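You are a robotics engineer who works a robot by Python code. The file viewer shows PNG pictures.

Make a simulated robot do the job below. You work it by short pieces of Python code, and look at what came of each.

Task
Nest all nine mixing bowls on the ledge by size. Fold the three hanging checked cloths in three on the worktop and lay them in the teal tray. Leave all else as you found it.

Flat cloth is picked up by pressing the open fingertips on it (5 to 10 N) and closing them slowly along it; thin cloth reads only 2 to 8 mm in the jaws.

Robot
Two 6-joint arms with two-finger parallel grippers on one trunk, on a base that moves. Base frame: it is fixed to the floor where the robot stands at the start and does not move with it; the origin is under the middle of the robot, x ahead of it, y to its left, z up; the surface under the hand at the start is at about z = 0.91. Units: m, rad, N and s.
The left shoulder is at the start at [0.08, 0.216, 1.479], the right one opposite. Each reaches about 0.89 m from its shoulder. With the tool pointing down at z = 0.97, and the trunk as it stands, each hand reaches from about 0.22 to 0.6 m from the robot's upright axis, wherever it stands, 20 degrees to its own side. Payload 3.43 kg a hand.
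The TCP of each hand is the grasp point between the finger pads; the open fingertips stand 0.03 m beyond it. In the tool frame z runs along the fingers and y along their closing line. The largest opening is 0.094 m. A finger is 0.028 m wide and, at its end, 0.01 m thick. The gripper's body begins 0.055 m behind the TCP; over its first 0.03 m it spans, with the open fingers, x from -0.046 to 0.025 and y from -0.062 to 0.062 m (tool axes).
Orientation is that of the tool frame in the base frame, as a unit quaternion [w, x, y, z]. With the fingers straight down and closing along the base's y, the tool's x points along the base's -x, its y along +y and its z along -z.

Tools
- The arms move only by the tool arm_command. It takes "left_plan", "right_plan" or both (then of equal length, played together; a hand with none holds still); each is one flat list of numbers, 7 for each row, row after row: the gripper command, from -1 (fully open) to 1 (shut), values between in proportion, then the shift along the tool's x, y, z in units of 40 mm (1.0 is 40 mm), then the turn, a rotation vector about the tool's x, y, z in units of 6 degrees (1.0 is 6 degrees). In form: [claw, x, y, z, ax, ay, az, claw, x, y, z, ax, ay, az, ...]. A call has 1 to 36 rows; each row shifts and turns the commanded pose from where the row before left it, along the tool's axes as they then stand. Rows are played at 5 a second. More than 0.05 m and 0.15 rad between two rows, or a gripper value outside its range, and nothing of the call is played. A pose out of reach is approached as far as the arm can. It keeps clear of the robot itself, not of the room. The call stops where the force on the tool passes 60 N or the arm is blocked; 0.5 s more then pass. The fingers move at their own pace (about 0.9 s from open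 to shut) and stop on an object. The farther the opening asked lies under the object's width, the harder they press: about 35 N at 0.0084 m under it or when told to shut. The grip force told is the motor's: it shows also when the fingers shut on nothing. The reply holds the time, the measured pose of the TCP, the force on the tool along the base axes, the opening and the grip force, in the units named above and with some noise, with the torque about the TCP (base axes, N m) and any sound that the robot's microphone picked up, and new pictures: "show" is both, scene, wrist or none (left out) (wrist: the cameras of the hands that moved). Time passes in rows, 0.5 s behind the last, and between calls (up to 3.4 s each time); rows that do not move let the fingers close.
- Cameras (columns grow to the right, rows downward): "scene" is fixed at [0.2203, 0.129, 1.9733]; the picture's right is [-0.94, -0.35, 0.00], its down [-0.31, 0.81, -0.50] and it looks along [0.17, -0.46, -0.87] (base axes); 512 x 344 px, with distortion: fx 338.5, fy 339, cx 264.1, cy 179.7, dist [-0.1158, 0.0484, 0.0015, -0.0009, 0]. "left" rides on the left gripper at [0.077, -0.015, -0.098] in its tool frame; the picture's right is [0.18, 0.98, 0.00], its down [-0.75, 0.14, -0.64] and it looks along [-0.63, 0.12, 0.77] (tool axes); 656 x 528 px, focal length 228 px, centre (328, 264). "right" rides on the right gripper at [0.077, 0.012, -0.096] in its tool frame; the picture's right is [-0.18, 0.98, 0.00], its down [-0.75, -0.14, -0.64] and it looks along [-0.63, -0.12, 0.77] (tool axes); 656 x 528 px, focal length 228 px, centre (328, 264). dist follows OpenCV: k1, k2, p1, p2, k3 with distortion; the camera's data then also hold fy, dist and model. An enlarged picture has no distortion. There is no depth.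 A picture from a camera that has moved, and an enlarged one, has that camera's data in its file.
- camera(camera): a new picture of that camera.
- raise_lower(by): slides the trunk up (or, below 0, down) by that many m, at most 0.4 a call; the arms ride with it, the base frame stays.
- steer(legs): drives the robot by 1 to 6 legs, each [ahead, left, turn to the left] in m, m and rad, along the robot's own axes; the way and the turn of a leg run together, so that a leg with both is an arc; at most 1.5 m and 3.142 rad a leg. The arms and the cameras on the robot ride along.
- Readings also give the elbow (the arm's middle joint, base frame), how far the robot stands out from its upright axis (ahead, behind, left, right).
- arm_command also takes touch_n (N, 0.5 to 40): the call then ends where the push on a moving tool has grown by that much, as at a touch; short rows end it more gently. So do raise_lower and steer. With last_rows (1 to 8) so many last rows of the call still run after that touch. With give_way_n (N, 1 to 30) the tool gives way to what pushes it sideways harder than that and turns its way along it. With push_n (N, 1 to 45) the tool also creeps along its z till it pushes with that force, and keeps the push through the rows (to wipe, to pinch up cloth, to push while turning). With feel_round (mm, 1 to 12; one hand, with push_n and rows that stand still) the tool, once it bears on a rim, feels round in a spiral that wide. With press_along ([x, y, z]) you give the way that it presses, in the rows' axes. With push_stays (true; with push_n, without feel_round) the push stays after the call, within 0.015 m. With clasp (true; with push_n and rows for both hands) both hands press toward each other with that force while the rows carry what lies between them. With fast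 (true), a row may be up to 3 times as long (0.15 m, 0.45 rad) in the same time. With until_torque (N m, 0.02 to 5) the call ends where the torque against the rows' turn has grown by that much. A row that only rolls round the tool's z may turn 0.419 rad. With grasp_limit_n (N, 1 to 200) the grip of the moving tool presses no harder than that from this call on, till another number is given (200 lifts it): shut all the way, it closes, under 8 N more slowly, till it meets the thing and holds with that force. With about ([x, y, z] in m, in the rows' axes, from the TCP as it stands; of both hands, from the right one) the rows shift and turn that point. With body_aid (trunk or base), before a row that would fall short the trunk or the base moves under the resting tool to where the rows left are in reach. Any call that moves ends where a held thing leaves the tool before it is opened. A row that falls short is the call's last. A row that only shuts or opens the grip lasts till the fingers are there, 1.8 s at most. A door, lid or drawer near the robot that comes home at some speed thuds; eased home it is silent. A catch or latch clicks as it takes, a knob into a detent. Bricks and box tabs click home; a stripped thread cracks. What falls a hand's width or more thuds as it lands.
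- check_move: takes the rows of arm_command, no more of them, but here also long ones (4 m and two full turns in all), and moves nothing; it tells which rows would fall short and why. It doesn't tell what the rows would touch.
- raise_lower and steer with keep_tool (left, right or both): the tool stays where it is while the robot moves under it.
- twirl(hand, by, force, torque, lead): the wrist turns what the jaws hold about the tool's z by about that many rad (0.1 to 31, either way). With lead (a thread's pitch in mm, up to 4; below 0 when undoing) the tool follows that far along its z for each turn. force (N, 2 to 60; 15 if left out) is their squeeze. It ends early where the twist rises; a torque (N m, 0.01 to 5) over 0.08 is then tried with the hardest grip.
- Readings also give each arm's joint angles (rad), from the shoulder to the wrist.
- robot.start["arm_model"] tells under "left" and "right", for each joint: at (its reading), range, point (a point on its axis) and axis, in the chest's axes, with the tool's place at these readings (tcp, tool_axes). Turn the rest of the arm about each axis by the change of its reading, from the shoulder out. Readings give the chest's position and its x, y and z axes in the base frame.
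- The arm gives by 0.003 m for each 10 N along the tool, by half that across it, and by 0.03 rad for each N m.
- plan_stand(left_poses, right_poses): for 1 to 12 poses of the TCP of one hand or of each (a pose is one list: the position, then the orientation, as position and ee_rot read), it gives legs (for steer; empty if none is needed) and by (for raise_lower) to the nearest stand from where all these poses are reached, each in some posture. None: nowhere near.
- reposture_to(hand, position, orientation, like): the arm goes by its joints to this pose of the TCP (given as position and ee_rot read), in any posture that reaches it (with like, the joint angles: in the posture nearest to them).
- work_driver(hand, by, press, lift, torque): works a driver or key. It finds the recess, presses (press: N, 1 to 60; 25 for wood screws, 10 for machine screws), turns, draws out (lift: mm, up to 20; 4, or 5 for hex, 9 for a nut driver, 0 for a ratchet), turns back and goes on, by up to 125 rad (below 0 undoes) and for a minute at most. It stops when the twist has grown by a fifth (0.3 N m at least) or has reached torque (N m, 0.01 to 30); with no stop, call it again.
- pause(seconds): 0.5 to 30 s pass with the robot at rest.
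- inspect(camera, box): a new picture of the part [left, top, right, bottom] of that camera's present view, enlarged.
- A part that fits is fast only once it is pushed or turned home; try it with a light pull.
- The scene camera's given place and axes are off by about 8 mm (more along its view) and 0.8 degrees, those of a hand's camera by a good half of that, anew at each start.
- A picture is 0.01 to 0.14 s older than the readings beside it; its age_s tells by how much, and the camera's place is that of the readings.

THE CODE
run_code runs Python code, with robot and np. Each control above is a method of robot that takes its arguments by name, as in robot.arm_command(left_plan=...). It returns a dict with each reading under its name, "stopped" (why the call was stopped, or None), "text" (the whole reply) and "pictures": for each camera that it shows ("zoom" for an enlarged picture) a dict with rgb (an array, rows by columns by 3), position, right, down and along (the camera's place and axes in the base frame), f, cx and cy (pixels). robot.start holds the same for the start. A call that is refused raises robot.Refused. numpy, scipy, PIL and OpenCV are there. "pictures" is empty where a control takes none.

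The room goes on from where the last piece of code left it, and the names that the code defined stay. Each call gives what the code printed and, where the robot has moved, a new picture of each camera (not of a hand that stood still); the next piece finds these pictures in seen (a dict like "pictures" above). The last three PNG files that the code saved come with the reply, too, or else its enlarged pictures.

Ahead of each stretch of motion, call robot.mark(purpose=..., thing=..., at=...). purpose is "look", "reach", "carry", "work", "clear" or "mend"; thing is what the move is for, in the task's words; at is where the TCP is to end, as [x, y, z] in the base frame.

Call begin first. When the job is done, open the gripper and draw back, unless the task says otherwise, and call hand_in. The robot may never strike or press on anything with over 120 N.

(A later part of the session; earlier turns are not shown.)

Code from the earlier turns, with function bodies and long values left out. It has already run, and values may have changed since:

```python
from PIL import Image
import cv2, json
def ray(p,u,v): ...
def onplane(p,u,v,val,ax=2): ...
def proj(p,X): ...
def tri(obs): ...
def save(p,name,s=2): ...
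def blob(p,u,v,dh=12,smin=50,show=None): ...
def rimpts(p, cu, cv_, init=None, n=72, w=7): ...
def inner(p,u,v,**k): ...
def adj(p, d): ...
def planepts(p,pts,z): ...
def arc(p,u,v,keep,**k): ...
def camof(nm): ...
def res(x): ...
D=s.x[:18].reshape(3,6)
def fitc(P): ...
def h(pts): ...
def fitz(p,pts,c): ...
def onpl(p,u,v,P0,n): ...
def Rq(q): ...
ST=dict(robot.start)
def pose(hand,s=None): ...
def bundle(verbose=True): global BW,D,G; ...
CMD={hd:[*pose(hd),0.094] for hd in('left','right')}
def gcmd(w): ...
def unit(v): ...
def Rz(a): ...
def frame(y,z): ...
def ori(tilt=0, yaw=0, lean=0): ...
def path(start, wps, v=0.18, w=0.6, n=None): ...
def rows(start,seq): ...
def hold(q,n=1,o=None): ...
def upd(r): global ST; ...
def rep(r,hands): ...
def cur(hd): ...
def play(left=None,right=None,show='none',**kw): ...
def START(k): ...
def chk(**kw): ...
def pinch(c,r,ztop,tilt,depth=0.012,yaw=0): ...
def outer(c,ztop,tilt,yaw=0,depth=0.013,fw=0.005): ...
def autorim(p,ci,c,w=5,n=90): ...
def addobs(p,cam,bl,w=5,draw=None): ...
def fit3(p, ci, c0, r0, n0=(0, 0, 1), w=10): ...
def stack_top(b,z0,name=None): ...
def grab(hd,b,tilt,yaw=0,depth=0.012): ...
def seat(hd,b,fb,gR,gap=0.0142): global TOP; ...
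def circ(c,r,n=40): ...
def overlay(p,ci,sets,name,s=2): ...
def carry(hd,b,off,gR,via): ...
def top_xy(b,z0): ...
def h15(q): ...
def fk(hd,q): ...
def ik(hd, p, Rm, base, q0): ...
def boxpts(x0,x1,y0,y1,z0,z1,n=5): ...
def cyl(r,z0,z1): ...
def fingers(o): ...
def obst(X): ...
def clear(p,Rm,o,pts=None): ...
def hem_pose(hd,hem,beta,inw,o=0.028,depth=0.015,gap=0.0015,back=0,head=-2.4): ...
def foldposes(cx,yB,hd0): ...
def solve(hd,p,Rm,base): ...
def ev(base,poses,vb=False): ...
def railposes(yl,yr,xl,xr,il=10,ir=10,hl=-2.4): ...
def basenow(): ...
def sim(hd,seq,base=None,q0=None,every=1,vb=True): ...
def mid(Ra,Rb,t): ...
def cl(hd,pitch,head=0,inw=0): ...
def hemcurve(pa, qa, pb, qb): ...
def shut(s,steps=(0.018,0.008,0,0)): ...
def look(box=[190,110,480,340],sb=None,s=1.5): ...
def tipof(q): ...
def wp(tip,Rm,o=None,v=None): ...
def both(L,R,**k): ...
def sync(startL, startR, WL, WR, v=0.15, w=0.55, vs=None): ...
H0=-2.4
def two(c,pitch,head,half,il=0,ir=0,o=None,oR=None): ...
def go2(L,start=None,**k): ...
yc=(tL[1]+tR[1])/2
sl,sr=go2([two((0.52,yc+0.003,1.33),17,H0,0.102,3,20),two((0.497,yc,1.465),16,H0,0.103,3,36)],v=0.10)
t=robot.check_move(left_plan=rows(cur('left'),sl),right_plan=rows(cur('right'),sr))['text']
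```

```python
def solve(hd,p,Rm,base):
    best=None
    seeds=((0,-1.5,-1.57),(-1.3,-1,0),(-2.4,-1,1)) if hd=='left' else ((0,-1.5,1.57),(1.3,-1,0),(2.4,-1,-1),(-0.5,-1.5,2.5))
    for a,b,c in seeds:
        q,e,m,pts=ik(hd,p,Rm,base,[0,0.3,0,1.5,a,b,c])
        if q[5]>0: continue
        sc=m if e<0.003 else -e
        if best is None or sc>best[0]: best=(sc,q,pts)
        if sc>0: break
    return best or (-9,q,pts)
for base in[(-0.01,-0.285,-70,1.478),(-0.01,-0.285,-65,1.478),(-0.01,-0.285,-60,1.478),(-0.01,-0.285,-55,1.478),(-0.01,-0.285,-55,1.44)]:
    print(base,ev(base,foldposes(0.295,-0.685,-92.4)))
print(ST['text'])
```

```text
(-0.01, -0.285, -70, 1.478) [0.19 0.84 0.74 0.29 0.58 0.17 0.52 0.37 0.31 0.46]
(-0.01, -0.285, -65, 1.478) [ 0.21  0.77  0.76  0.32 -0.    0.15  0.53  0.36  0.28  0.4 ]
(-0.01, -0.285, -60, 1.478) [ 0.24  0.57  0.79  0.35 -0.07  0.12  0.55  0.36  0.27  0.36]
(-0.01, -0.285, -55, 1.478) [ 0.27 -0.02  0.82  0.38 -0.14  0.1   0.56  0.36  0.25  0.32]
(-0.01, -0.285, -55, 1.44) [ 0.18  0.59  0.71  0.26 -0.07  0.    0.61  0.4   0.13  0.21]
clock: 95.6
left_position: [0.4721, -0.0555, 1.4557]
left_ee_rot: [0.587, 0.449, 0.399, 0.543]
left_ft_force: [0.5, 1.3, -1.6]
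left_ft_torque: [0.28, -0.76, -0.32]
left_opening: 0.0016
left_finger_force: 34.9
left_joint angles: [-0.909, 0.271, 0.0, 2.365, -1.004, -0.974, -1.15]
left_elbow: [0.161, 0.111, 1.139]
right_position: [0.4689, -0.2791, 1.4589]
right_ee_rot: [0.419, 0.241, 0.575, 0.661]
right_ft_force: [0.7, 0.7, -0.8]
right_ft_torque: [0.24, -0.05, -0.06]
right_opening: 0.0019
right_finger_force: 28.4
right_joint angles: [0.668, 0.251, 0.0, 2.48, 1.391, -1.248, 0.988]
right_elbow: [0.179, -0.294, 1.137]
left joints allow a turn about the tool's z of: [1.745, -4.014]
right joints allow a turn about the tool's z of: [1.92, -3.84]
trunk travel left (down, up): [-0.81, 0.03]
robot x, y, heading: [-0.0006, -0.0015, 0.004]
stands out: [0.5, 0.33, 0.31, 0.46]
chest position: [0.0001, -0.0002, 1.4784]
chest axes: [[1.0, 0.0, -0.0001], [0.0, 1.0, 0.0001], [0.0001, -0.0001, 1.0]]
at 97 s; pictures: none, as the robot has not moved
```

```python
def drive(legs,**k):
    r=robot.steer(legs=[[float(x) for x in l] for l in legs],**k);upd(r)
    for hd in CMD: CMD[hd]=cur(hd)
    print(r['stopped'],r['robot x, y, heading'],np.round(basenow(),4),pose('left')[0],pose('right')[0],r['left_opening'],r['right_opening'])
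    print([l for l in r['text'].split('\n') if not any(l.startswith(k) for k in('left_','right_','chest','trunk','robot x','clock'))])
    return r
robot.mark(purpose='carry',thing='red checked cloth',at=[0.19,-0.69,1.18])
r=drive([[-0.01,-0.285,0],[0,0,-1.222]])
print({k:v for k,v in r['pictures']['scene'].items() if k!='rgb'})
```

```text
None [-0.0108, -0.2813, -1.232] [ -0.0091  -0.2836 -70.641    1.4784] [ 0.0953 -0.7473  1.4554] [-0.1173 -0.8179  1.4582] 0.0016 0.0019
['stands out: [0.51, 0.4, 0.35, 0.46]']
{'position': array([0.2203, 0.129 , 1.9733]), 'right': array([-0.9359, -0.3523,  0.    ]), 'down': array([-0.3058,  0.8125, -0.4963]), 'along': array([ 0.1749, -0.4645, -0.8681]), 'f': 338.5, 'cx': 264.1, 'cy': 179.7, 'fy': 339.0, 'dist': array([-0.1158,  0.0484,  0.0015, -0.0009,  0.    ]), 'model': 'radial', 'age_s': 0.046}
at 103 s; pictures: scene, right, left
```

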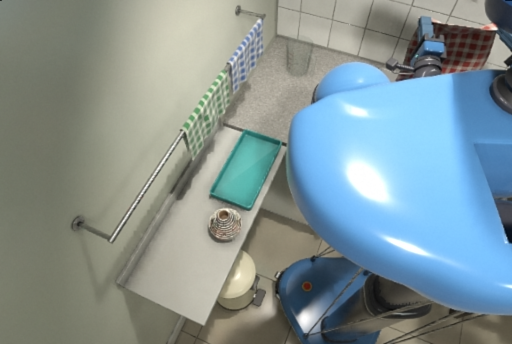

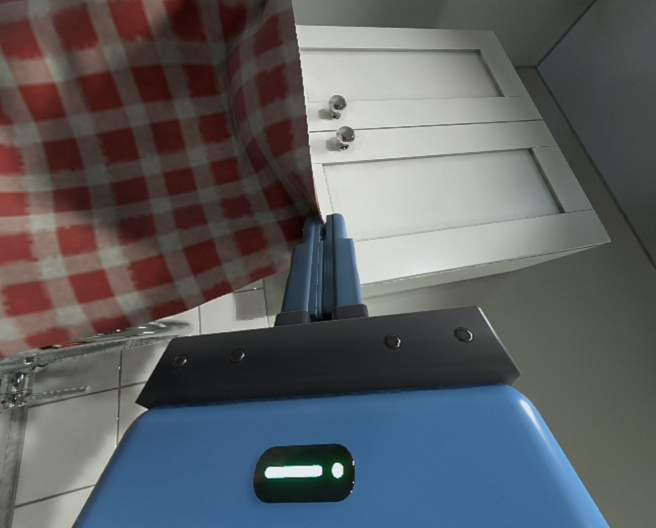

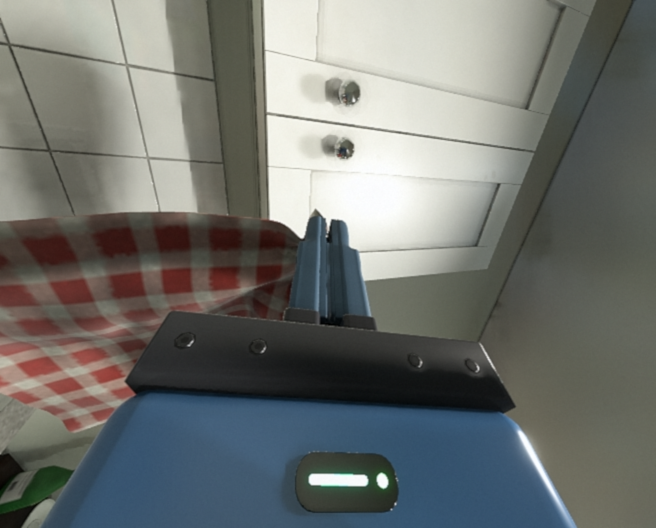

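```python
HF=-92.4
c0=(tipof(cur('left'))+tipof(cur('right')))/2;print(c0)
sl,sr=go2([two((0.13,-0.755,1.35),-5,-80,0.103,3,22),two((0.295,-0.685,1.195),-38,HF,0.104,3,6)],v=0.16)
sim('left',sl,vb=False);sim('right',sr,vb=False)
t=robot.check_move(left_plan=rows(cur('left'),sl),right_plan=rows(cur('right'),sr))['text'];print(t)
assert t.startswith('every row')
robot.mark(purpose='carry',thing='red checked cloth',at=list(map(float,sr[-1][0])))
r=play(left=sl,right=sr)
```

```text
[ 0.0043 -0.8052  1.4643]
left 15 rows; margin 0.00 step 0.23 err 0.131 {} q end [ 0.4   0.07  2.37  0.64 -1.71 -2.04]
right 15 rows; margin 0.00 step 0.67 err 0.282 {} q end [-1.05  0.23  2.15 -0.92 -1.87  2.42]
left hand would fall short: row 4, 5, 6, 7, 8, 9, 10, 11, 12, 13 (row 4: joint 3 at its end (1 is at the shoulder); short by 0.005 m and 0.017 rad; another posture of the arm reaches the last pose; with body_aid the robot looks for a place from which the rows are in reach)
right hand would fall short: row 2, 3, 4, 5, 6, 7, 8, 9, 10, 11, 12, 13, 14, 15 (row 2: joint 3 at its end (1 is at the shoulder); short by 0.018 m and 0.052 rad; no clear posture reaches the last pose from here; it does with the base -0.141 m ahead and 0.141 to the left; with body_aid the robot looks for a place from which the rows are in reach)
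Traceback (most recent call last):
  File "code49", line 7, in <module>
    assert t.startswith('every row')
           ~~~~~~~~~~~~^^^^^^^^^^^^^
AssertionError
at 104 s; pictures: scene
```

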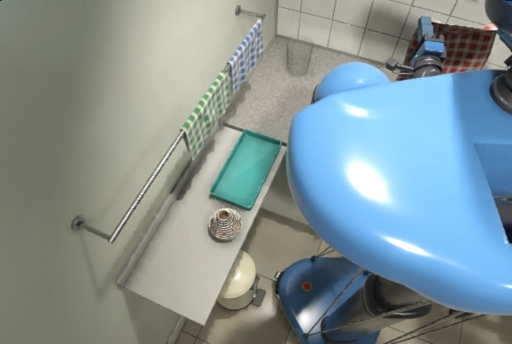

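```python
for L in ([two((0.09,-0.80,1.36),10,-74,0.103,3,28),two((0.21,-0.76,1.25),-8,-83,0.103,3,12),two((0.295,-0.69,1.19),-25,HF,0.104,3,3)],
          [two((0.09,-0.81,1.35),10,-74,0.103,3,28),two((0.22,-0.77,1.24),-10,-83,0.103,3,12),two((0.295,-0.70,1.185),-30,HF,0.104,3,0)],):
    sl,sr=go2(L,v=0.16)
    sim('left',sl,vb=False);sim('right',sr,every=2);chk(left=sl,right=sr)
```

```text
left 15 rows; margin 0.12 step 0.23 err 0.000 {} q end [ 0.46 -0.07  2.34  0.8  -1.4  -2.2 ]
0 tip [-0.084 -0.835  1.452] q [ 0.63  0.2   2.49  1.35 -1.22  0.97] e 0.000 m 0.07 arm-top 0.193
2 tip [-0.045 -0.832  1.402] q [ 0.47  0.01  2.53  1.16 -1.09  0.9 ] e 0.000 m 0.04 arm-top 0.215
4 tip [-0.005 -0.828  1.356] q [ 0.25 -0.14  2.53  0.91 -0.88  0.92] e 0.000 m 0.03 arm-top 0.249
6 tip [ 0.038 -0.814  1.312] q [-0.12 -0.24  2.54  0.21 -0.7   1.4 ] e 0.000 m 0.02 arm-top 0.270
8 tip [ 0.082 -0.789  1.272] q [-0.52 -0.23  2.48 -0.59 -0.84  2.04] e 0.000 m 0.09 arm-top 0.264
10 tip [ 0.124 -0.761  1.237] q [-0.82 -0.11  2.35 -0.95 -1.19  2.32] e 0.000 m 0.22 arm-top 0.242
12 tip [ 0.163 -0.721  1.208] q [-1.02  0.05  2.19 -1.1  -1.52  2.44] e 0.000 m 0.38 arm-top 0.236
14 tip [ 0.191 -0.686  1.19 ] q [-1.12  0.18  2.04 -1.14 -1.73  2.53] e 0.000 m 0.28 arm-top 0.243
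right 15 rows; margin 0.02 step 0.44 err 0.000 {} q end [-1.12  0.18  2.04 -1.14 -1.73  2.53]
right hand would fall short: row 13, 14, 15 (row 13: the arm would meet the robot's body; short by 0.009 m and 0.035 rad; no clear posture reaches the last pose from here; it does with the base 0.0 m ahead and 0.2 to the left; with body_aid the robot looks for a place from which the rows are in reach)
left 16 rows; margin 0.16 step 0.24 err 0.000 {} q end [ 0.41 -0.01  2.32  0.71 -1.48 -2.13]
0 tip [-0.085 -0.836  1.451] q [ 0.64  0.2   2.49  1.35 -1.22  0.96] e 0.000 m 0.08 arm-top 0.193
2 tip [-0.05  -0.838  1.399] q [ 0.48  0.02  2.5   1.19 -1.09  0.87] e 0.000 m 0.06 arm-top 0.213
4 tip [-0.011 -0.838  1.352] q [ 0.29 -0.12  2.48  1.   -0.89  0.85] e 0.000 m 0.08 arm-top 0.242
6 tip [ 0.033 -0.829  1.309] q [-0.04 -0.21  2.5   0.38 -0.7   1.26] e 0.000 m 0.07 arm-top 0.261
8 tip [ 0.081 -0.806  1.269] q [-0.43 -0.21  2.45 -0.43 -0.78  1.92] e 0.000 m 0.11 arm-top 0.260
10 tip [ 0.122 -0.78   1.237] q [-0.73 -0.11  2.35 -0.85 -1.1   2.26] e 0.000 m 0.22 arm-top 0.242
12 tip [ 0.156 -0.747  1.21 ] q [-0.92  0.04  2.21 -1.01 -1.44  2.38] e 0.000 m 0.35 arm-top 0.233
14 tip [ 0.185 -0.707  1.189] q [-1.05  0.19  2.05 -1.08 -1.74  2.47] e 0.000 m 0.27 arm-top 0.239
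15 tip [ 0.191 -0.696  1.185] q [-1.07  0.23  2.01 -1.08 -1.8   2.5 ] e 0.000 m 0.20 arm-top 0.242
right 16 rows; margin 0.06 step 0.43 err 0.000 {} q end [-1.07  0.23  2.01 -1.08 -1.8   2.5 ]
right hand would fall short: row 15, 16 (row 15: the arm would meet the robot's body; short by 0.026 m and 0.105 rad; no clear posture reaches the last pose from here; it does with the base -0.141 m ahead and 0.141 to the left; with body_aid the robot looks for a place from which the rows are in reach)
at 104 s; pictures: scene
```

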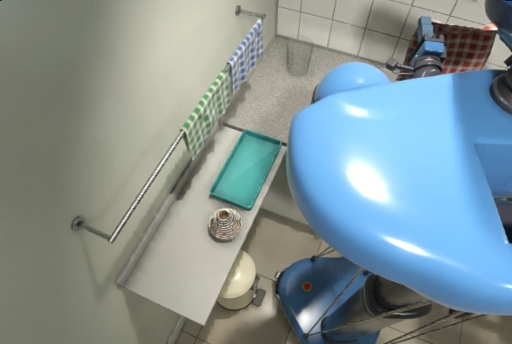

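```python
ZT=0.91
def chk2(sl,sr,step=1):
    idx=list(range(step-1,len(sl),step));
    if idx[-1]!=len(sl)-1: idx.append(len(sl)-1)
    t=robot.check_move(left_plan=rows(cur('left'),[sl[i] for i in idx]),right_plan=rows(cur('right'),[sr[i] for i in idx]))['text'];print(t[:600]);return t.startswith('every row')
eF=Rz(HF)@[1,0,0]
def fp(s,z,cx=0.30,y0=-0.685): return np.array([cx,y0,ZT+z])+eF*s
for pt,ir in((-30,20),(-30,28),(-40,18)):
    L=[two((0.085,-0.815,1.35),10,-74,0.103,3,30),two((0.22,-0.775,1.24),-10,-83,0.103,3,22),two(fp(0.01,0.275),pt,HF,0.104,0,ir)]
    sl,sr=go2(L,v=0.16)
    L2=[two(fp(0.045,0.225),-42,HF,0.104,0,ir-2),two(fp(0.15,0.13),-52,HF,0.104,0,12),two(fp(0.245,0.035),-55,HF,0.104,0,4),two(fp(0.17,0.06),-57,HF,0.104,0,4),two(fp(0.10,0.012),-60,HF,0.104,0,2),two(fp(0.03,0.05),-85,HF,0.104,0,0),two(fp(0.015,0.0),-90,HF,0.104,0,0),two(fp(0.09,0.07),-90,HF,0.104,0,0),two(fp(0.16,0.02),-90,HF,0.104,0,0)]
    print(pt,ir,len(sl));sim('right',sr,vb=False)
    chk2(sl+[[a[0],a[1],0] for a,b in L2],sr+[[b[0],b[1],0] for a,b in L2])
```

```text
-30 20 16
right 16 rows; margin 0.08 step 0.33 err 0.000 {} q end [-1.02  0.04  2.24 -0.84 -1.51  2.47]
right hand would fall short: row 16 (row 16: the arm would meet the robot's body; short by 0.009 m and 0.017 rad; another posture of the arm reaches the last pose; with body_aid the robot looks for a place from which the rows are in reach)
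-30 28 16
right 16 rows; margin 0.08 step 0.33 err 0.000 {} q end [-0.97 -0.04  2.31 -0.71 -1.37  2.43]
every row is in reach
-40 18 17
right 17 rows; margin 0.08 step 0.33 err 0.000 {} q end [-0.97  0.13  2.26 -0.7  -1.7   2.42]
every row is in reach
at 104 s; pictures: scene
```

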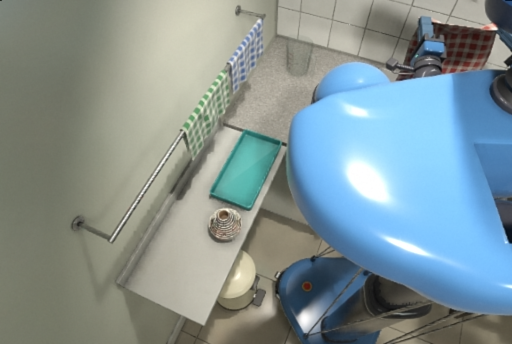

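```python
robot.mark(purpose='carry',thing='red checked cloth',at=list(map(float,sr[-1][0])))
r=play(left=sl,right=sr)
```

```text
left p [ 0.4043 -0.6757  1.2052] err [-0.1524  0.6851  0.9164] rot err 0.002 open 0.0016 grip 34.7 F [-0.9, -0.8, -0.7] T [-0.24, -0.31, -0.17]
right p [ 0.1873 -0.668   1.2031] err [-0.0253  0.4106 -0.2398] rot err 0.006 open 0.0019 grip 28.2 F [-1.5, 0.6, 0.6] T [-0.01, -0.17, 0.02]
stopped None ["left joints allow a turn about the tool's z of: [0.873, -4.887]", "right joints allow a turn about the tool's z of: [0.524, -5.411]"]
at 108 s; pictures: scene, right, left
```

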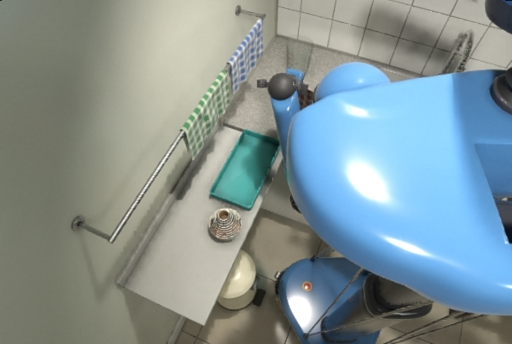

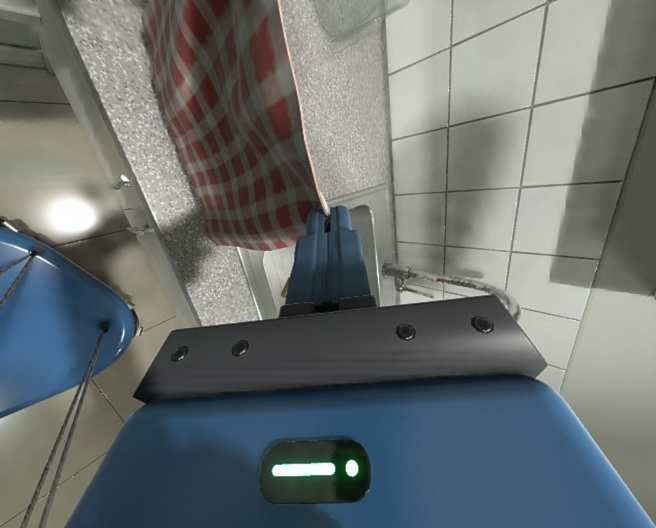

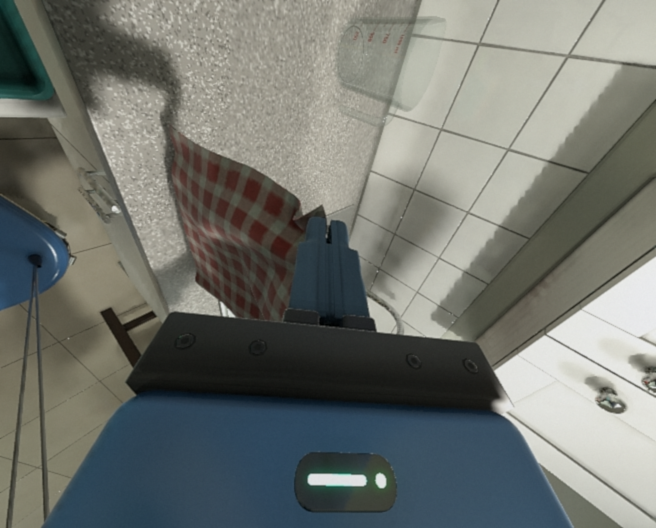

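```python
PL=robot.inspect(camera='left',box=[60,40,400,330])['pictures']['zoom'];PR=robot.inspect(camera='right',box=[40,0,400,300])['pictures']['zoom']
save(PL,'k1.png',2);save(PR,'k2.png',2)
def ortho(p,ci,z,x0,x1,y0,y1,res=0.001):
    pa=adj(p,D[ci]);xs=np.arange(x1,x0,-res);ys=np.arange(y0,y1,res)   # columns: -x, rows: +y (as the robot sees the worktop)
    X,Y=np.meshgrid(xs,ys);P=np.stack([X.ravel(),Y.ravel(),np.full(X.size,z)],1)
    uv=proj(pa,P);uv[(P-pa['position'])@pa['along']<0.01]=-100
    return cv2.remap(p['rgb'].astype(np.uint8),uv[:,0].reshape(X.shape).astype(np.float32),uv[:,1].reshape(X.shape).astype(np.float32),cv2.INTER_LINEAR)
for reg in((0.30,0.38,-0.69,-0.66),(0.26,0.34,-0.685,-0.655)):
    sc=[]
    for z in np.arange(0.89,0.93,0.001):
        a=ortho(PL,1,z,*reg,0.0007).mean(2);b=ortho(PR,2,z,reg[0]-0.007,reg[1]+0.007,reg[2]-0.007,reg[3]+0.007,0.0007).mean(2)
        a=(a-cv2.GaussianBlur(a,(0,0),5)).astype(np.float32);b=(b-cv2.GaussianBlur(b,(0,0),5)).astype(np.float32)
        m=cv2.matchTemplate(b,a,cv2.TM_CCOEFF_NORMED);i=np.unravel_index(m.argmax(),m.shape);sc.append((round(float(z),3),round(float(m.max()),2),int(i[1])-10,int(i[0])-10))
    print([s for s in sc if s[1]>0.3][::2])
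```

```text
[(0.894, 0.54, -10, -1), (0.896, 0.91, -10, -1), (0.898, 0.91, -8, -1), (0.9, 0.91, -6, -1), (0.902, 0.91, -3, -1), (0.904, 0.92, -1, -1), (0.906, 0.92, 1, -1), (0.908, 0.93, 3, -1), (0.91, 0.94, 5, -1), (0.912, 0.94, 7, -1), (0.914, 0.95, 9, -1), (0.916, 0.86, 10, -1)]
[(0.894, 0.34, -10, -1), (0.896, 0.92, -10, -1), (0.898, 0.93, -8, -1), (0.9, 0.94, -6, -1), (0.902, 0.95, -4, -1), (0.904, 0.96, -2, -1), (0.906, 0.96, 0, -1), (0.908, 0.96, 2, -1), (0.91, 0.95, 4, -1), (0.912, 0.95, 6, -1), (0.914, 0.94, 8, -1), (0.916, 0.93, 10, -1)]
at 110 s; pictures: k1.png, k2.png
```

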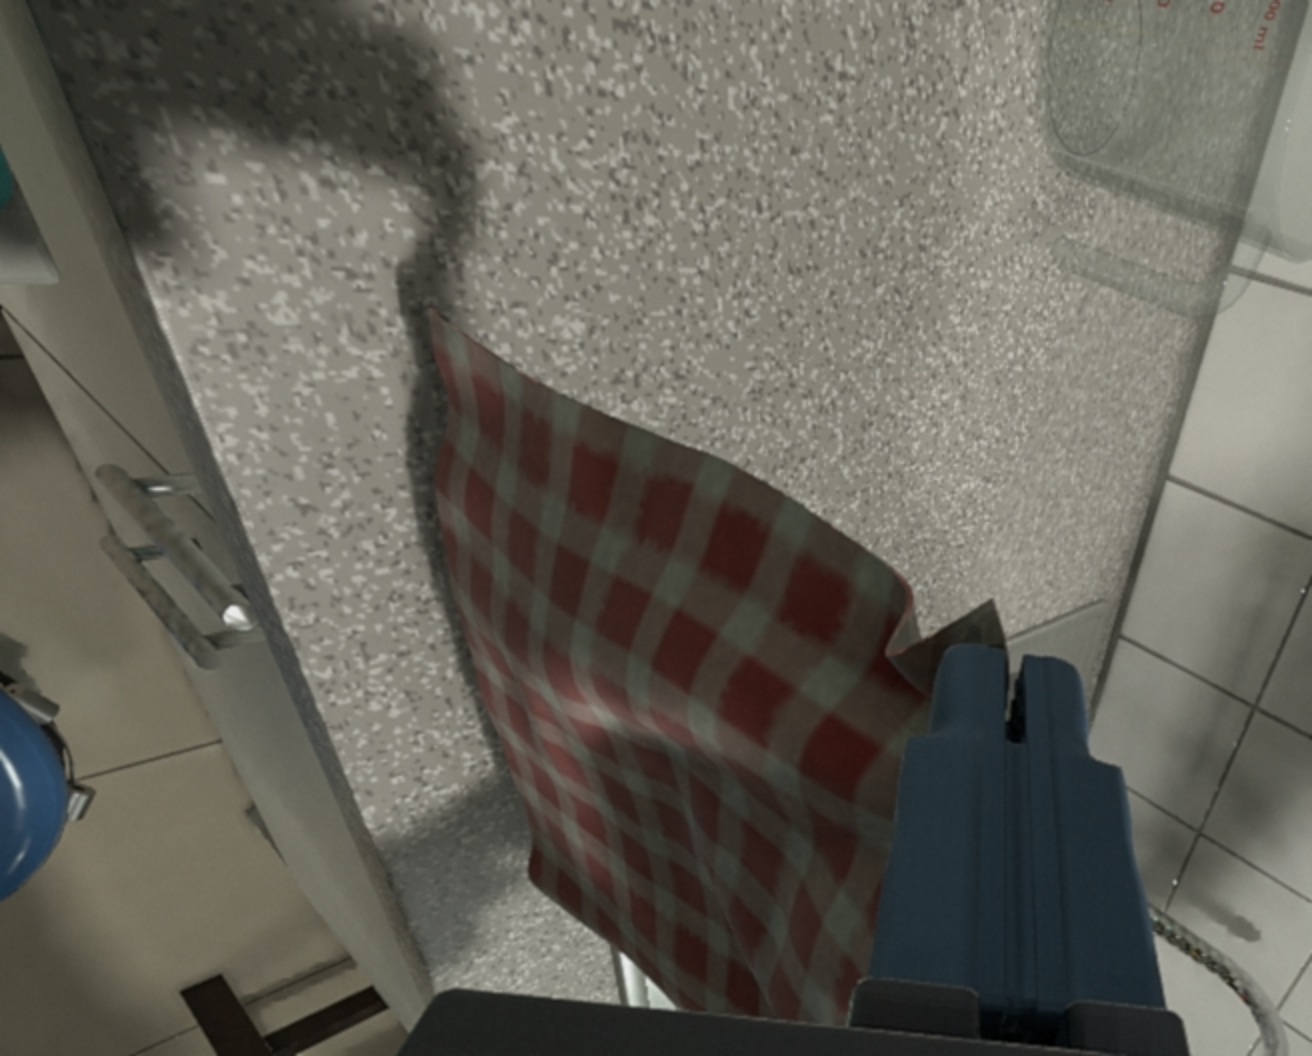

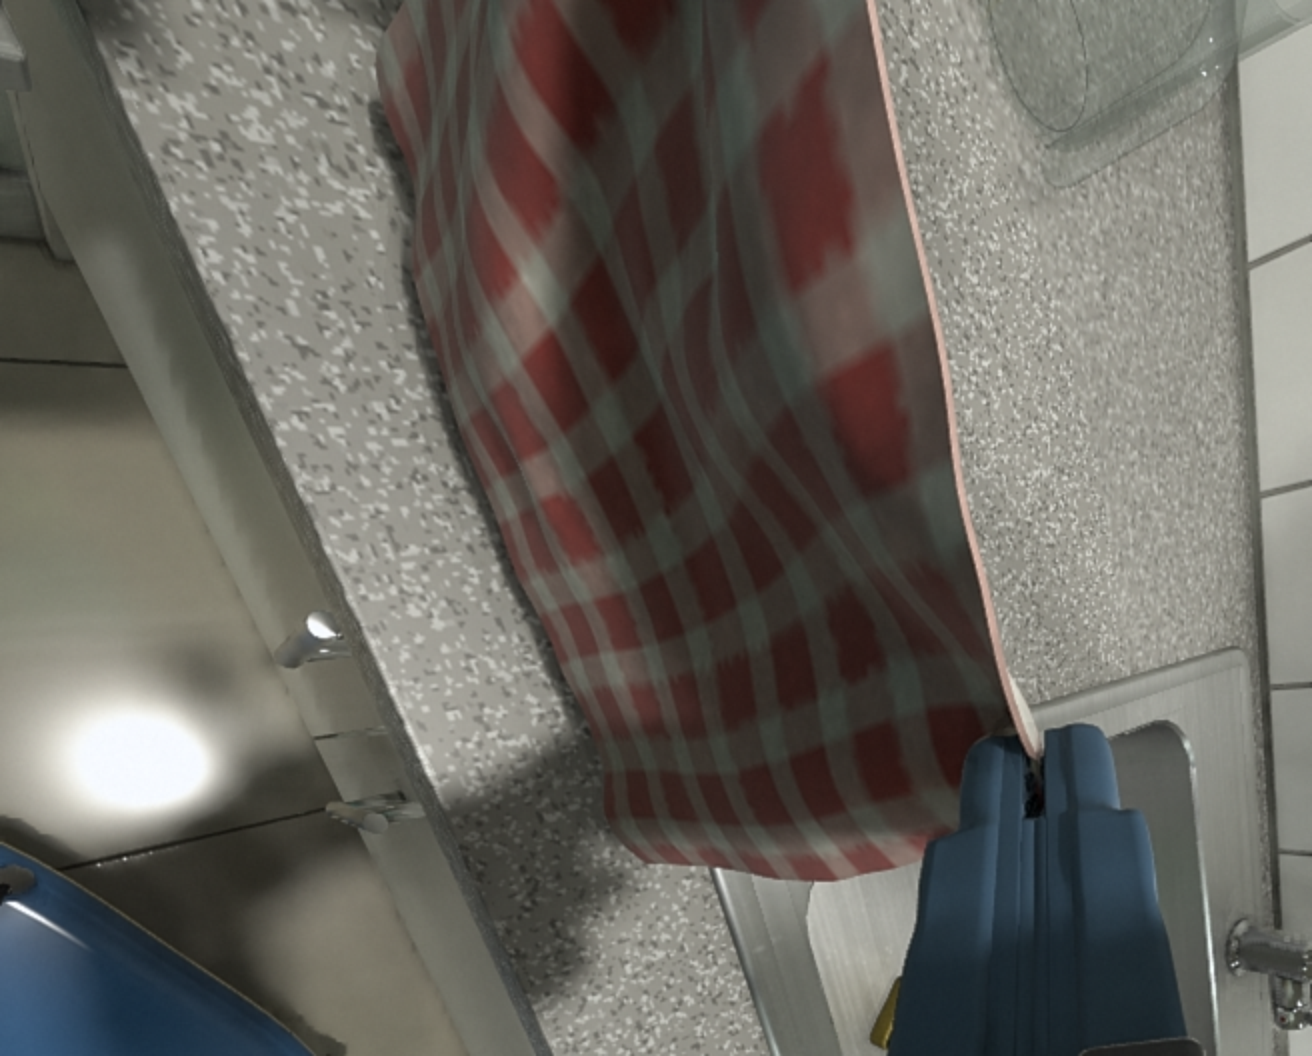

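```python
ZT=0.906
pl_,pr_=adj(PL,D[1]),adj(PR,D[2])
print('corner',tri([(pl_,*h([528,873])),(pr_,*h([645,861]))]),tri([(pl_,*h([528,873])),(pr_,*h([604,820]))]))
print('hem');hemcurve(pr_,[h(q) for q in([380,80],[412,200],[440,370],[500,530],[570,680],[603,780])],pl_,[h(q) for q in([430,308],[448,410],[437,470],[448,560],[468,660],[500,740],[531,820],[528,873])])
print('edge',[onplane(pl_,*h(q),ZT) for q in([45,30],[180,370],[380,860])],[onplane(pr_,*h(q),ZT) for q in([100,30],[330,560],[540,1030])])
print('sink',onplane(pl_,*h([1105,600]),ZT),onplane(pr_,*h([1240,648]),ZT),onplane(pr_,*h([712,870]),ZT))
print('jug',onplane(pl_,*h([1095,153]),ZT+.004),onplane(pr_,*h([1062,131]),ZT+.004),tri([(pl_,*h([1060,248])),(pr_,*h([1058,180]))]))
for z in(0.92,0.93,0.94): print(onplane(pl_,*h([430,308]),z))
```

```text
corner (array([ 0.1501, -0.7014,  0.9173]), [0.003878447228439835, 0.003878447228439773]) (array([ 0.176 , -0.6897,  0.9417]), [0.00042238842669350285, 0.00042238842669351044])
hem
   [ 0.4061 -0.7173  0.9304] 0.0001
   [ 0.3745 -0.7114  0.9347] 0.0000
   [ 0.3003 -0.6665  1.0388] 0.0000
   [ 0.2854 -0.7085  0.8988] 0.0000
   [ 0.2284 -0.6921  0.9595] 0.0000
   [ 0.1723 -0.7395  0.7967] 0.0000
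edge [array([ 0.4606, -0.6587,  0.906 ]), array([ 0.3866, -0.6547,  0.906 ]), array([ 0.1868, -0.6458,  0.906 ])] [array([ 0.4165, -0.6588,  0.906 ]), array([ 0.2807, -0.6508,  0.906 ]), array([ 0.0956, -0.6421,  0.906 ])]
sink [ 0.1374 -1.2397  0.906 ] [ 0.1374 -1.2394  0.906 ] [ 0.1317 -0.7364  0.906 ]
jug [ 0.4631 -1.0892  0.91  ] [ 0.4575 -1.0816  0.91  ] (array([ 0.4222, -1.0433,  0.9311]), [0.0006853430796007038, 0.0006853430796006291])
[ 0.4034 -0.721   0.92  ]
[ 0.406  -0.7173  0.93  ]
[ 0.4086 -0.7136  0.94  ]
at 110 s; pictures: none, as the robot has not moved
```

```python
L=[two(fp(0.012,0.243),-44,HF,0.104,0,17),two(fp(0.065,0.195),-48,HF,0.105,0,14),two(fp(0.14,0.125),-52,HF,0.105,0,9),two(fp(0.232,0.05),-55,HF,0.105,0,4)]
sl,sr=go2(L,v=0.10)
sim('left',sl,vb=False);sim('right',sr,vb=False)
assert chk2(sl,sr)
robot.mark(purpose='work',thing='red checked cloth',at=list(map(float,sr[-1][0])))
r=play(left=sl,right=sr)
def topview(name='top.png',z=None,reg=(0.10,0.52,-1.0,-0.62),res=0.0007,pics=None):
    z=ZT+0.002 if z is None else z;ims=[]
    pics=pics or [robot.camera(camera=c)['pictures'][c] for c in('left','right')]
    for ci,p in zip((1,2),pics):
        im=np.ascontiguousarray(ortho(p,ci,z,*reg,res))
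        for x in np.arange(np.ceil(reg[0]/0.05)*0.05,reg[1],0.05):
            u=int((reg[1]-x)/res);cv2.line(im,(u,0),(u,8),(255,255,0),1);cv2.putText(im,'%.2f'%x,(u-14,20),0,0.4,(255,255,0))
            for y in np.arange(np.ceil(reg[2]/0.05)*0.05,reg[3],0.05): cv2.drawMarker(im,(u,int((y-reg[2])/res)),(255,255,0),0,5)
        for y in np.arange(np.ceil(reg[2]/0.05)*0.05,reg[3],0.05): cv2.putText(im,'%.2f'%y,(2,int((y-reg[2])/res)+4),0,0.4,(255,255,0))
        ims.append(im)
    Image.fromarray(np.hstack(ims)).save(name);return pics
TP=topview()
```

```text
left 18 rows; margin 0.23 step 0.12 err 0.000 {'top': 0.04} q end [ 0.01  0.52  1.05  0.26 -1.02 -2.03]
right 18 rows; margin 0.32 step 0.10 err 0.000 {'top': 0.039} q end [-0.47  0.42  1.22 -0.42 -1.19  2.46]
every row is in reach
left p [ 0.3963 -0.9047  0.9795] err [ 0.3867 -0.6988 -1.0746] rot err 0.007 open 0.0016 grip 35.0 F [1.2, 1.3, -1.7] T [-0.21, 0.19, -0.39]
right p [ 0.1826 -0.8945  0.9794] err [-1.4049  0.6616 -1.1147] rot err 0.009 open 0.0019 grip 27.6 F [-1.6, 2.1, 0.4] T [-0.15, -0.25, -0.03]
stopped None ["left joints allow a turn about the tool's z of: [0.873, -4.887]", "right joints allow a turn about the tool's z of: [0.524, -5.411]"]
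at 114 s; pictures: scene, right, left, top.png
```

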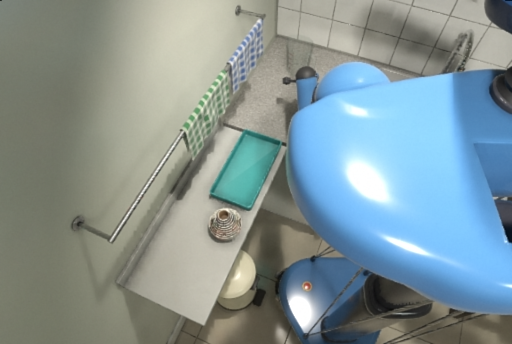

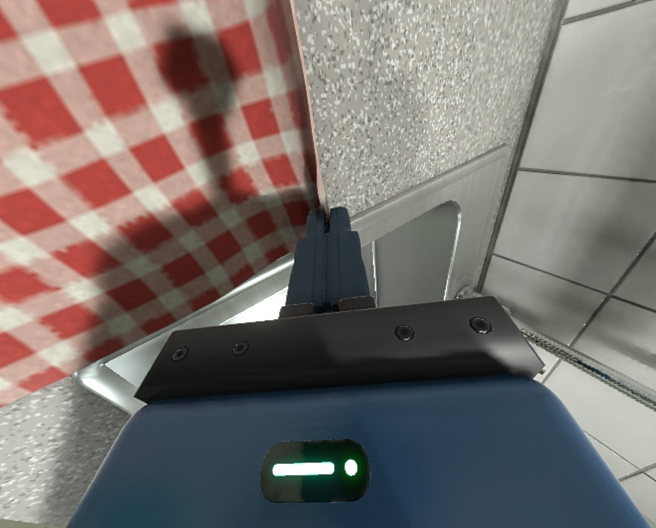

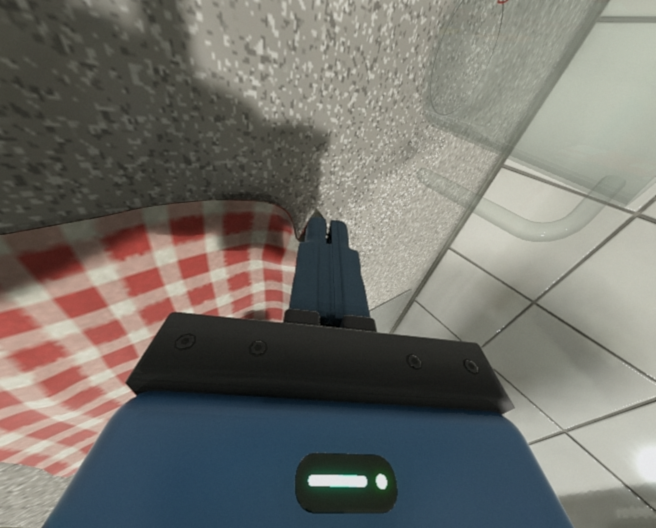

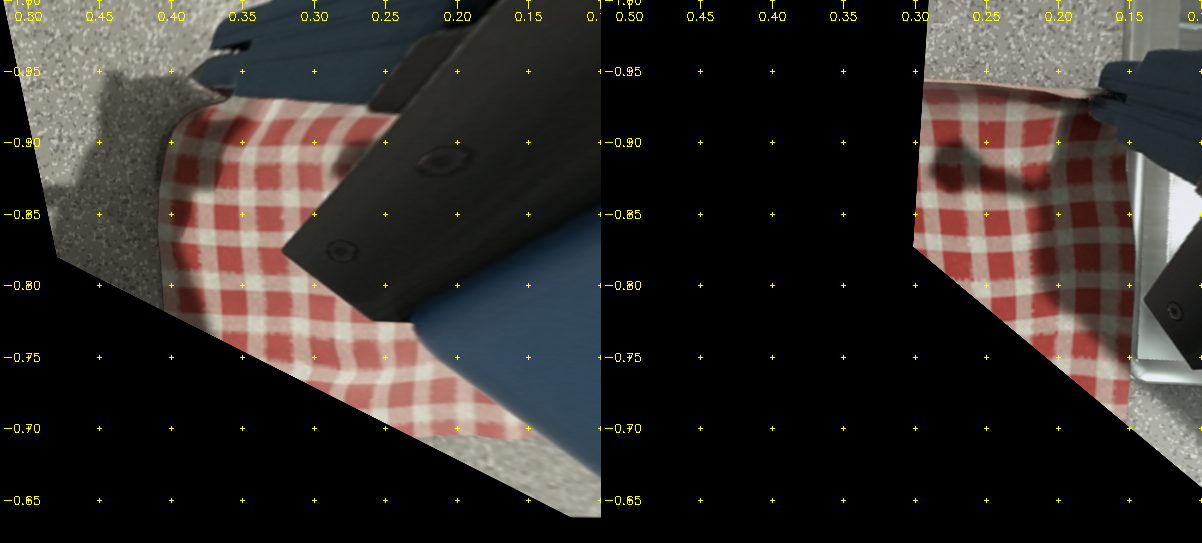

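```python
L=[two(fp(0.19,0.060,0.292),-58,HF,0.106,0,3),two(fp(0.145,0.047,0.285),-62,HF,0.108,0,2),two(fp(0.108,0.017,0.282),-65,HF,0.109,0,0)]
sl,sr=go2(L,v=0.08)
sim('left',sl,vb=False);sim('right',sr,vb=False)
assert chk2(sl,sr)
robot.mark(purpose='work',thing='red checked cloth',at=list(map(float,sr[-1][0])))
r=play(left=sl,right=sr)
TP=topview()
```

```text
left 10 rows; margin 0.71 step 0.09 err 0.000 {'top': 0.009} q end [ 0.05  0.25  1.44  0.19 -1.29 -2.02]
right 10 rows; margin 0.44 step 0.06 err 0.000 {'top': 0.009} q end [-0.61  0.24  1.45 -0.36 -1.45  2.56]
every row is in reach
left p [ 0.3871 -0.7844  0.9511] err [0.1873 0.4023 0.9108] rot err 0.008 open 0.0016 grip 34.7 F [-4.6, 3.0, -1.5] T [-0.38, -0.23, -0.12]
right p [ 0.1704 -0.7755  0.9503] err [1.296  0.1734 0.1108] rot err 0.007 open 0.0019 grip 28.2 F [0.7, 1.9, -1.5] T [-0.4, -0.45, 0.15]
stopped None ["left joints allow a turn about the tool's z of: [0.873, -4.887]", "right joints allow a turn about the tool's z of: [0.349, -5.585]"]
at 116 s; pictures: scene, right, left, top.png
```

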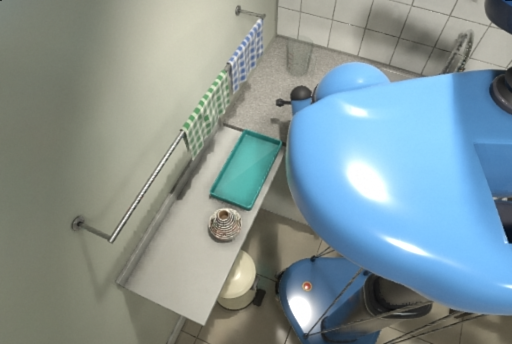

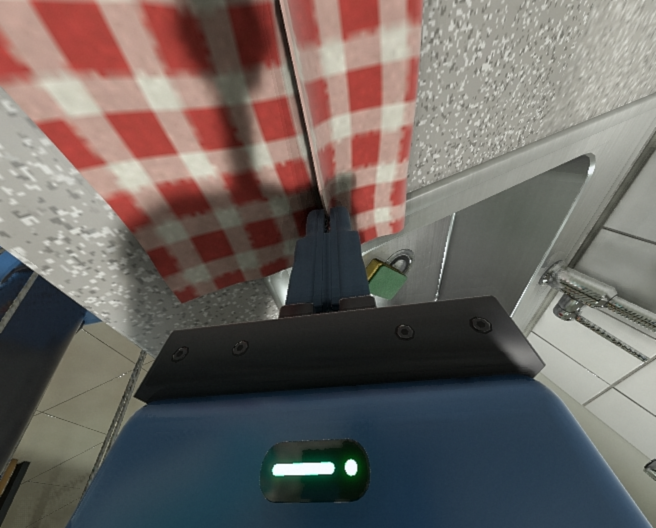

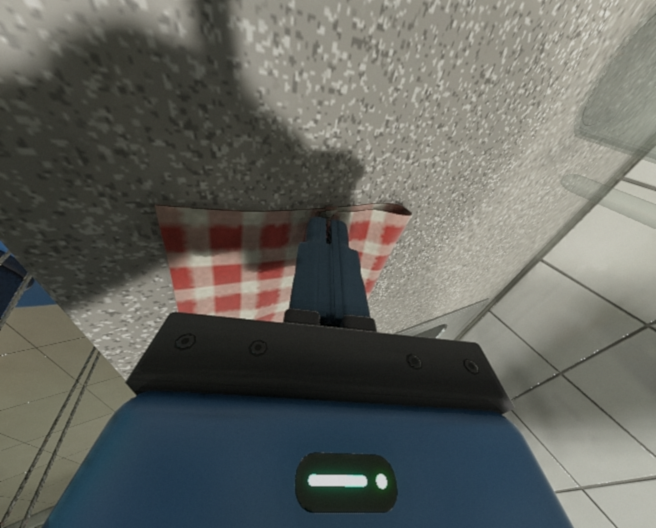

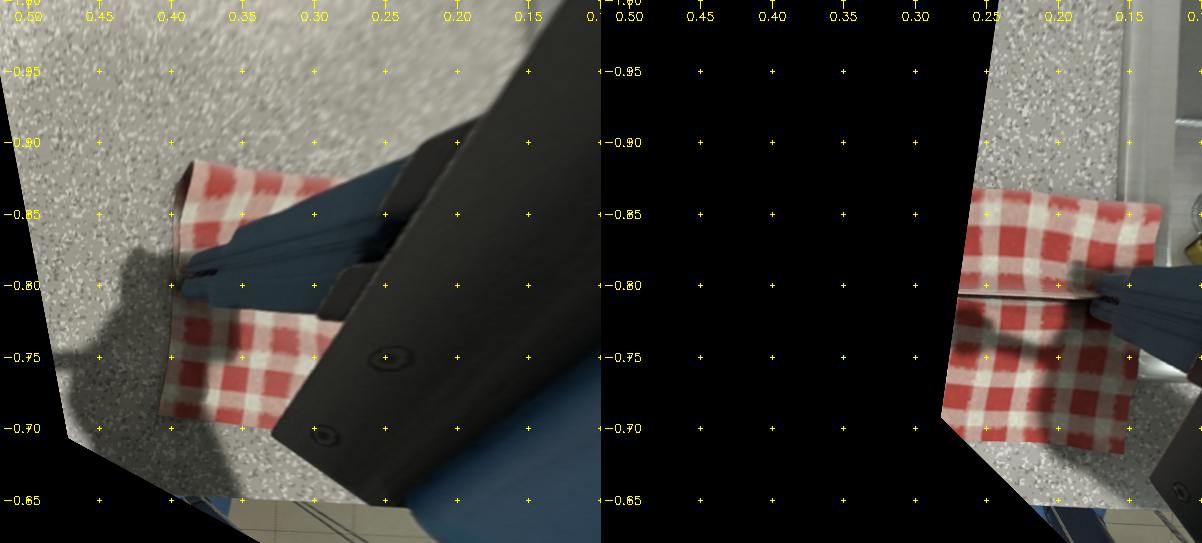

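```python
HC=-94.5
sl,sr=go2([two(fp(0.104,0.014,0.2805),-65,-93.2,0.1075,0,0)],v=0.05)
robot.mark(purpose='work',thing='red checked cloth',at=list(map(float,sr[-1][0])))
q=(sl[-1],sr[-1])
a,b=go2([two(fp(0.104,0.017,0.2805),-65,-93.2,0.1075,0,0,o=0.016)],start=q,v=0.02)
r=play(left=sl+a+hold(a[-1],1),right=sr+b+hold(b[-1],1))
BL=np.array([0.408,-0.709,ZT]);BR=np.array([0.154,-0.683,ZT]);Bc=(BL+BR)/2
HC=np.degrees(np.arctan2(*(BL-BR)[[1,0]]))-90;eC=Rz(HC)@[1,0,0];print(HC)
sl,sr=go2([two(fp(0.088,0.05,0.281),-70,-94,0.1075,0,0,o=0.022),two(Bc+eC*0.02+[0,0,0.04],-90,HC,0.106,0,0,o=0.03)],v=0.09)
sim('left',sl,vb=False);sim('right',sr,vb=False)
assert chk2(sl,sr)
robot.mark(purpose='reach',thing='red checked cloth',at=list(map(float,sr[-1][0]-[0,0,0.04])))
r=play(left=sl,right=sr)
TP=topview()
```

```text
left p [ 0.3851 -0.7826  0.95  ] err [ 0.915  -0.3492 -0.1892] rot err 0.007 open 0.0157 grip 0.0 F [0.0, 1.1, -0.6] T [-0.14, -0.07, -0.26]
right p [ 0.1686 -0.7705  0.9497] err [-0.9203 -0.2508 -0.4892] rot err 0.006 open 0.016 grip 0.1 F [-1.8, 2.8, 0.9] T [-0.21, -0.34, 0.03]
stopped None ["left joints allow a turn about the tool's z of: [0.873, -4.887]", "right joints allow a turn about the tool's z of: [0.349, -5.585]"]
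-95.84456587738684
left 7 rows; margin 0.21 step 0.10 err 0.000 {'top': 0.016} q end [ 0.02  0.33  1.47 -0.   -1.79 -2.03]
right 7 rows; margin 0.19 step 0.08 err 0.000 {'top': 0.015} q end [-0.58  0.28  1.53  0.   -1.81  2.59]
every row is in reach
left p [ 0.3845 -0.7263  0.9765] err [0.0876 0.39   0.5   ] rot err 0.004 open 0.0296 grip 0.0 F [0.9, 1.8, -3.2] T [-0.04, 0.16, -0.17]
right p [ 0.1739 -0.705   0.976 ] err [ 0.3856  0.102  -0.    ] rot err 0.003 open 0.033 grip 0.1 F [-3.7, 0.9, -2.1] T [-0.2, -0.64, -0.02]
stopped None ["left joints allow a turn about the tool's z of: [0.873, -4.887]", "right joints allow a turn about the tool's z of: [0.349, -5.585]"]
at 120 s; pictures: scene, right, left, top.png
```

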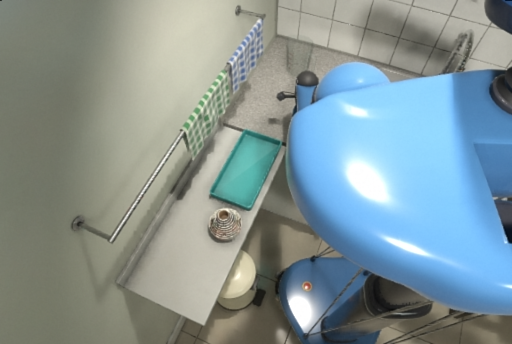

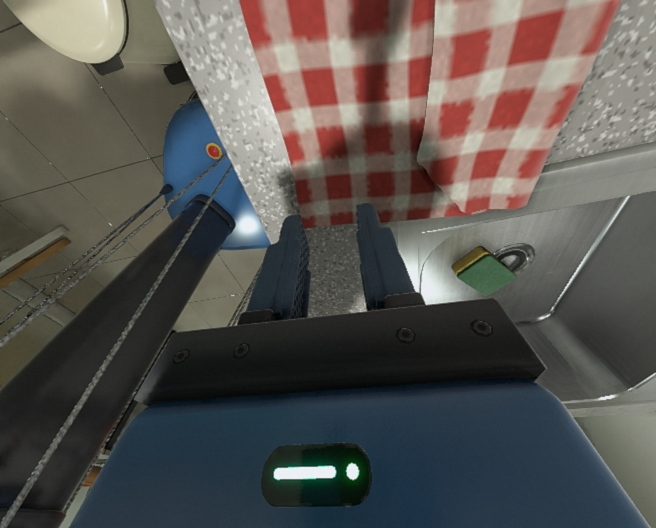

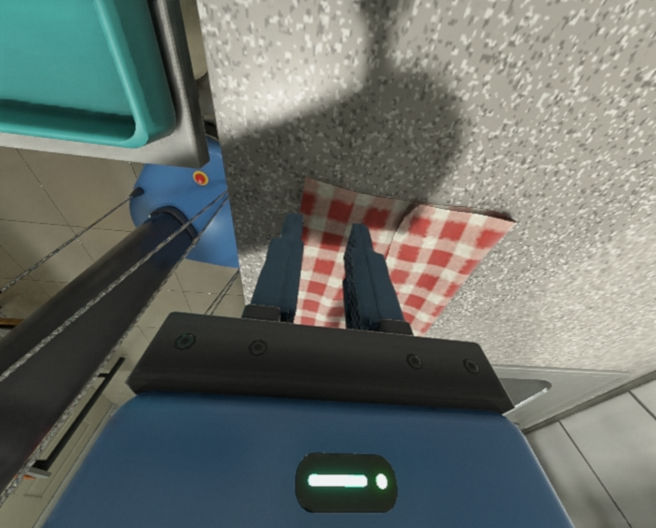

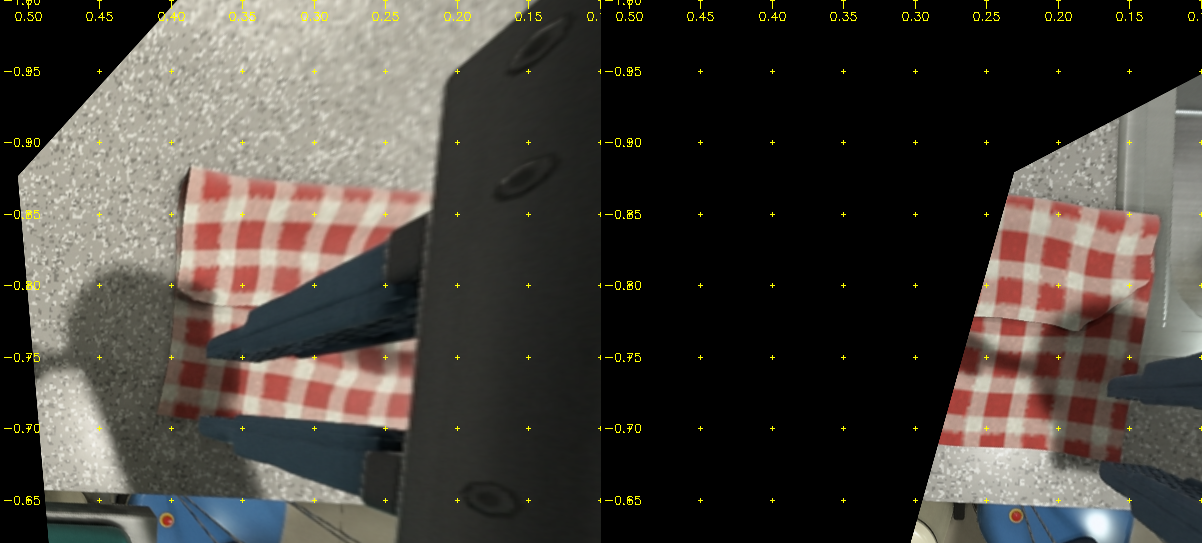

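```python
E1=robot.inspect(camera='left',box=[270,140,540,350])['pictures']['zoom'];E2=robot.inspect(camera='right',box=[250,30,580,260])['pictures']['zoom']
save(E1,'k1.png',1.7);save(E2,'k2.png',1.7)
```

```text
at 120 s; pictures: k1.png, k2.png
```

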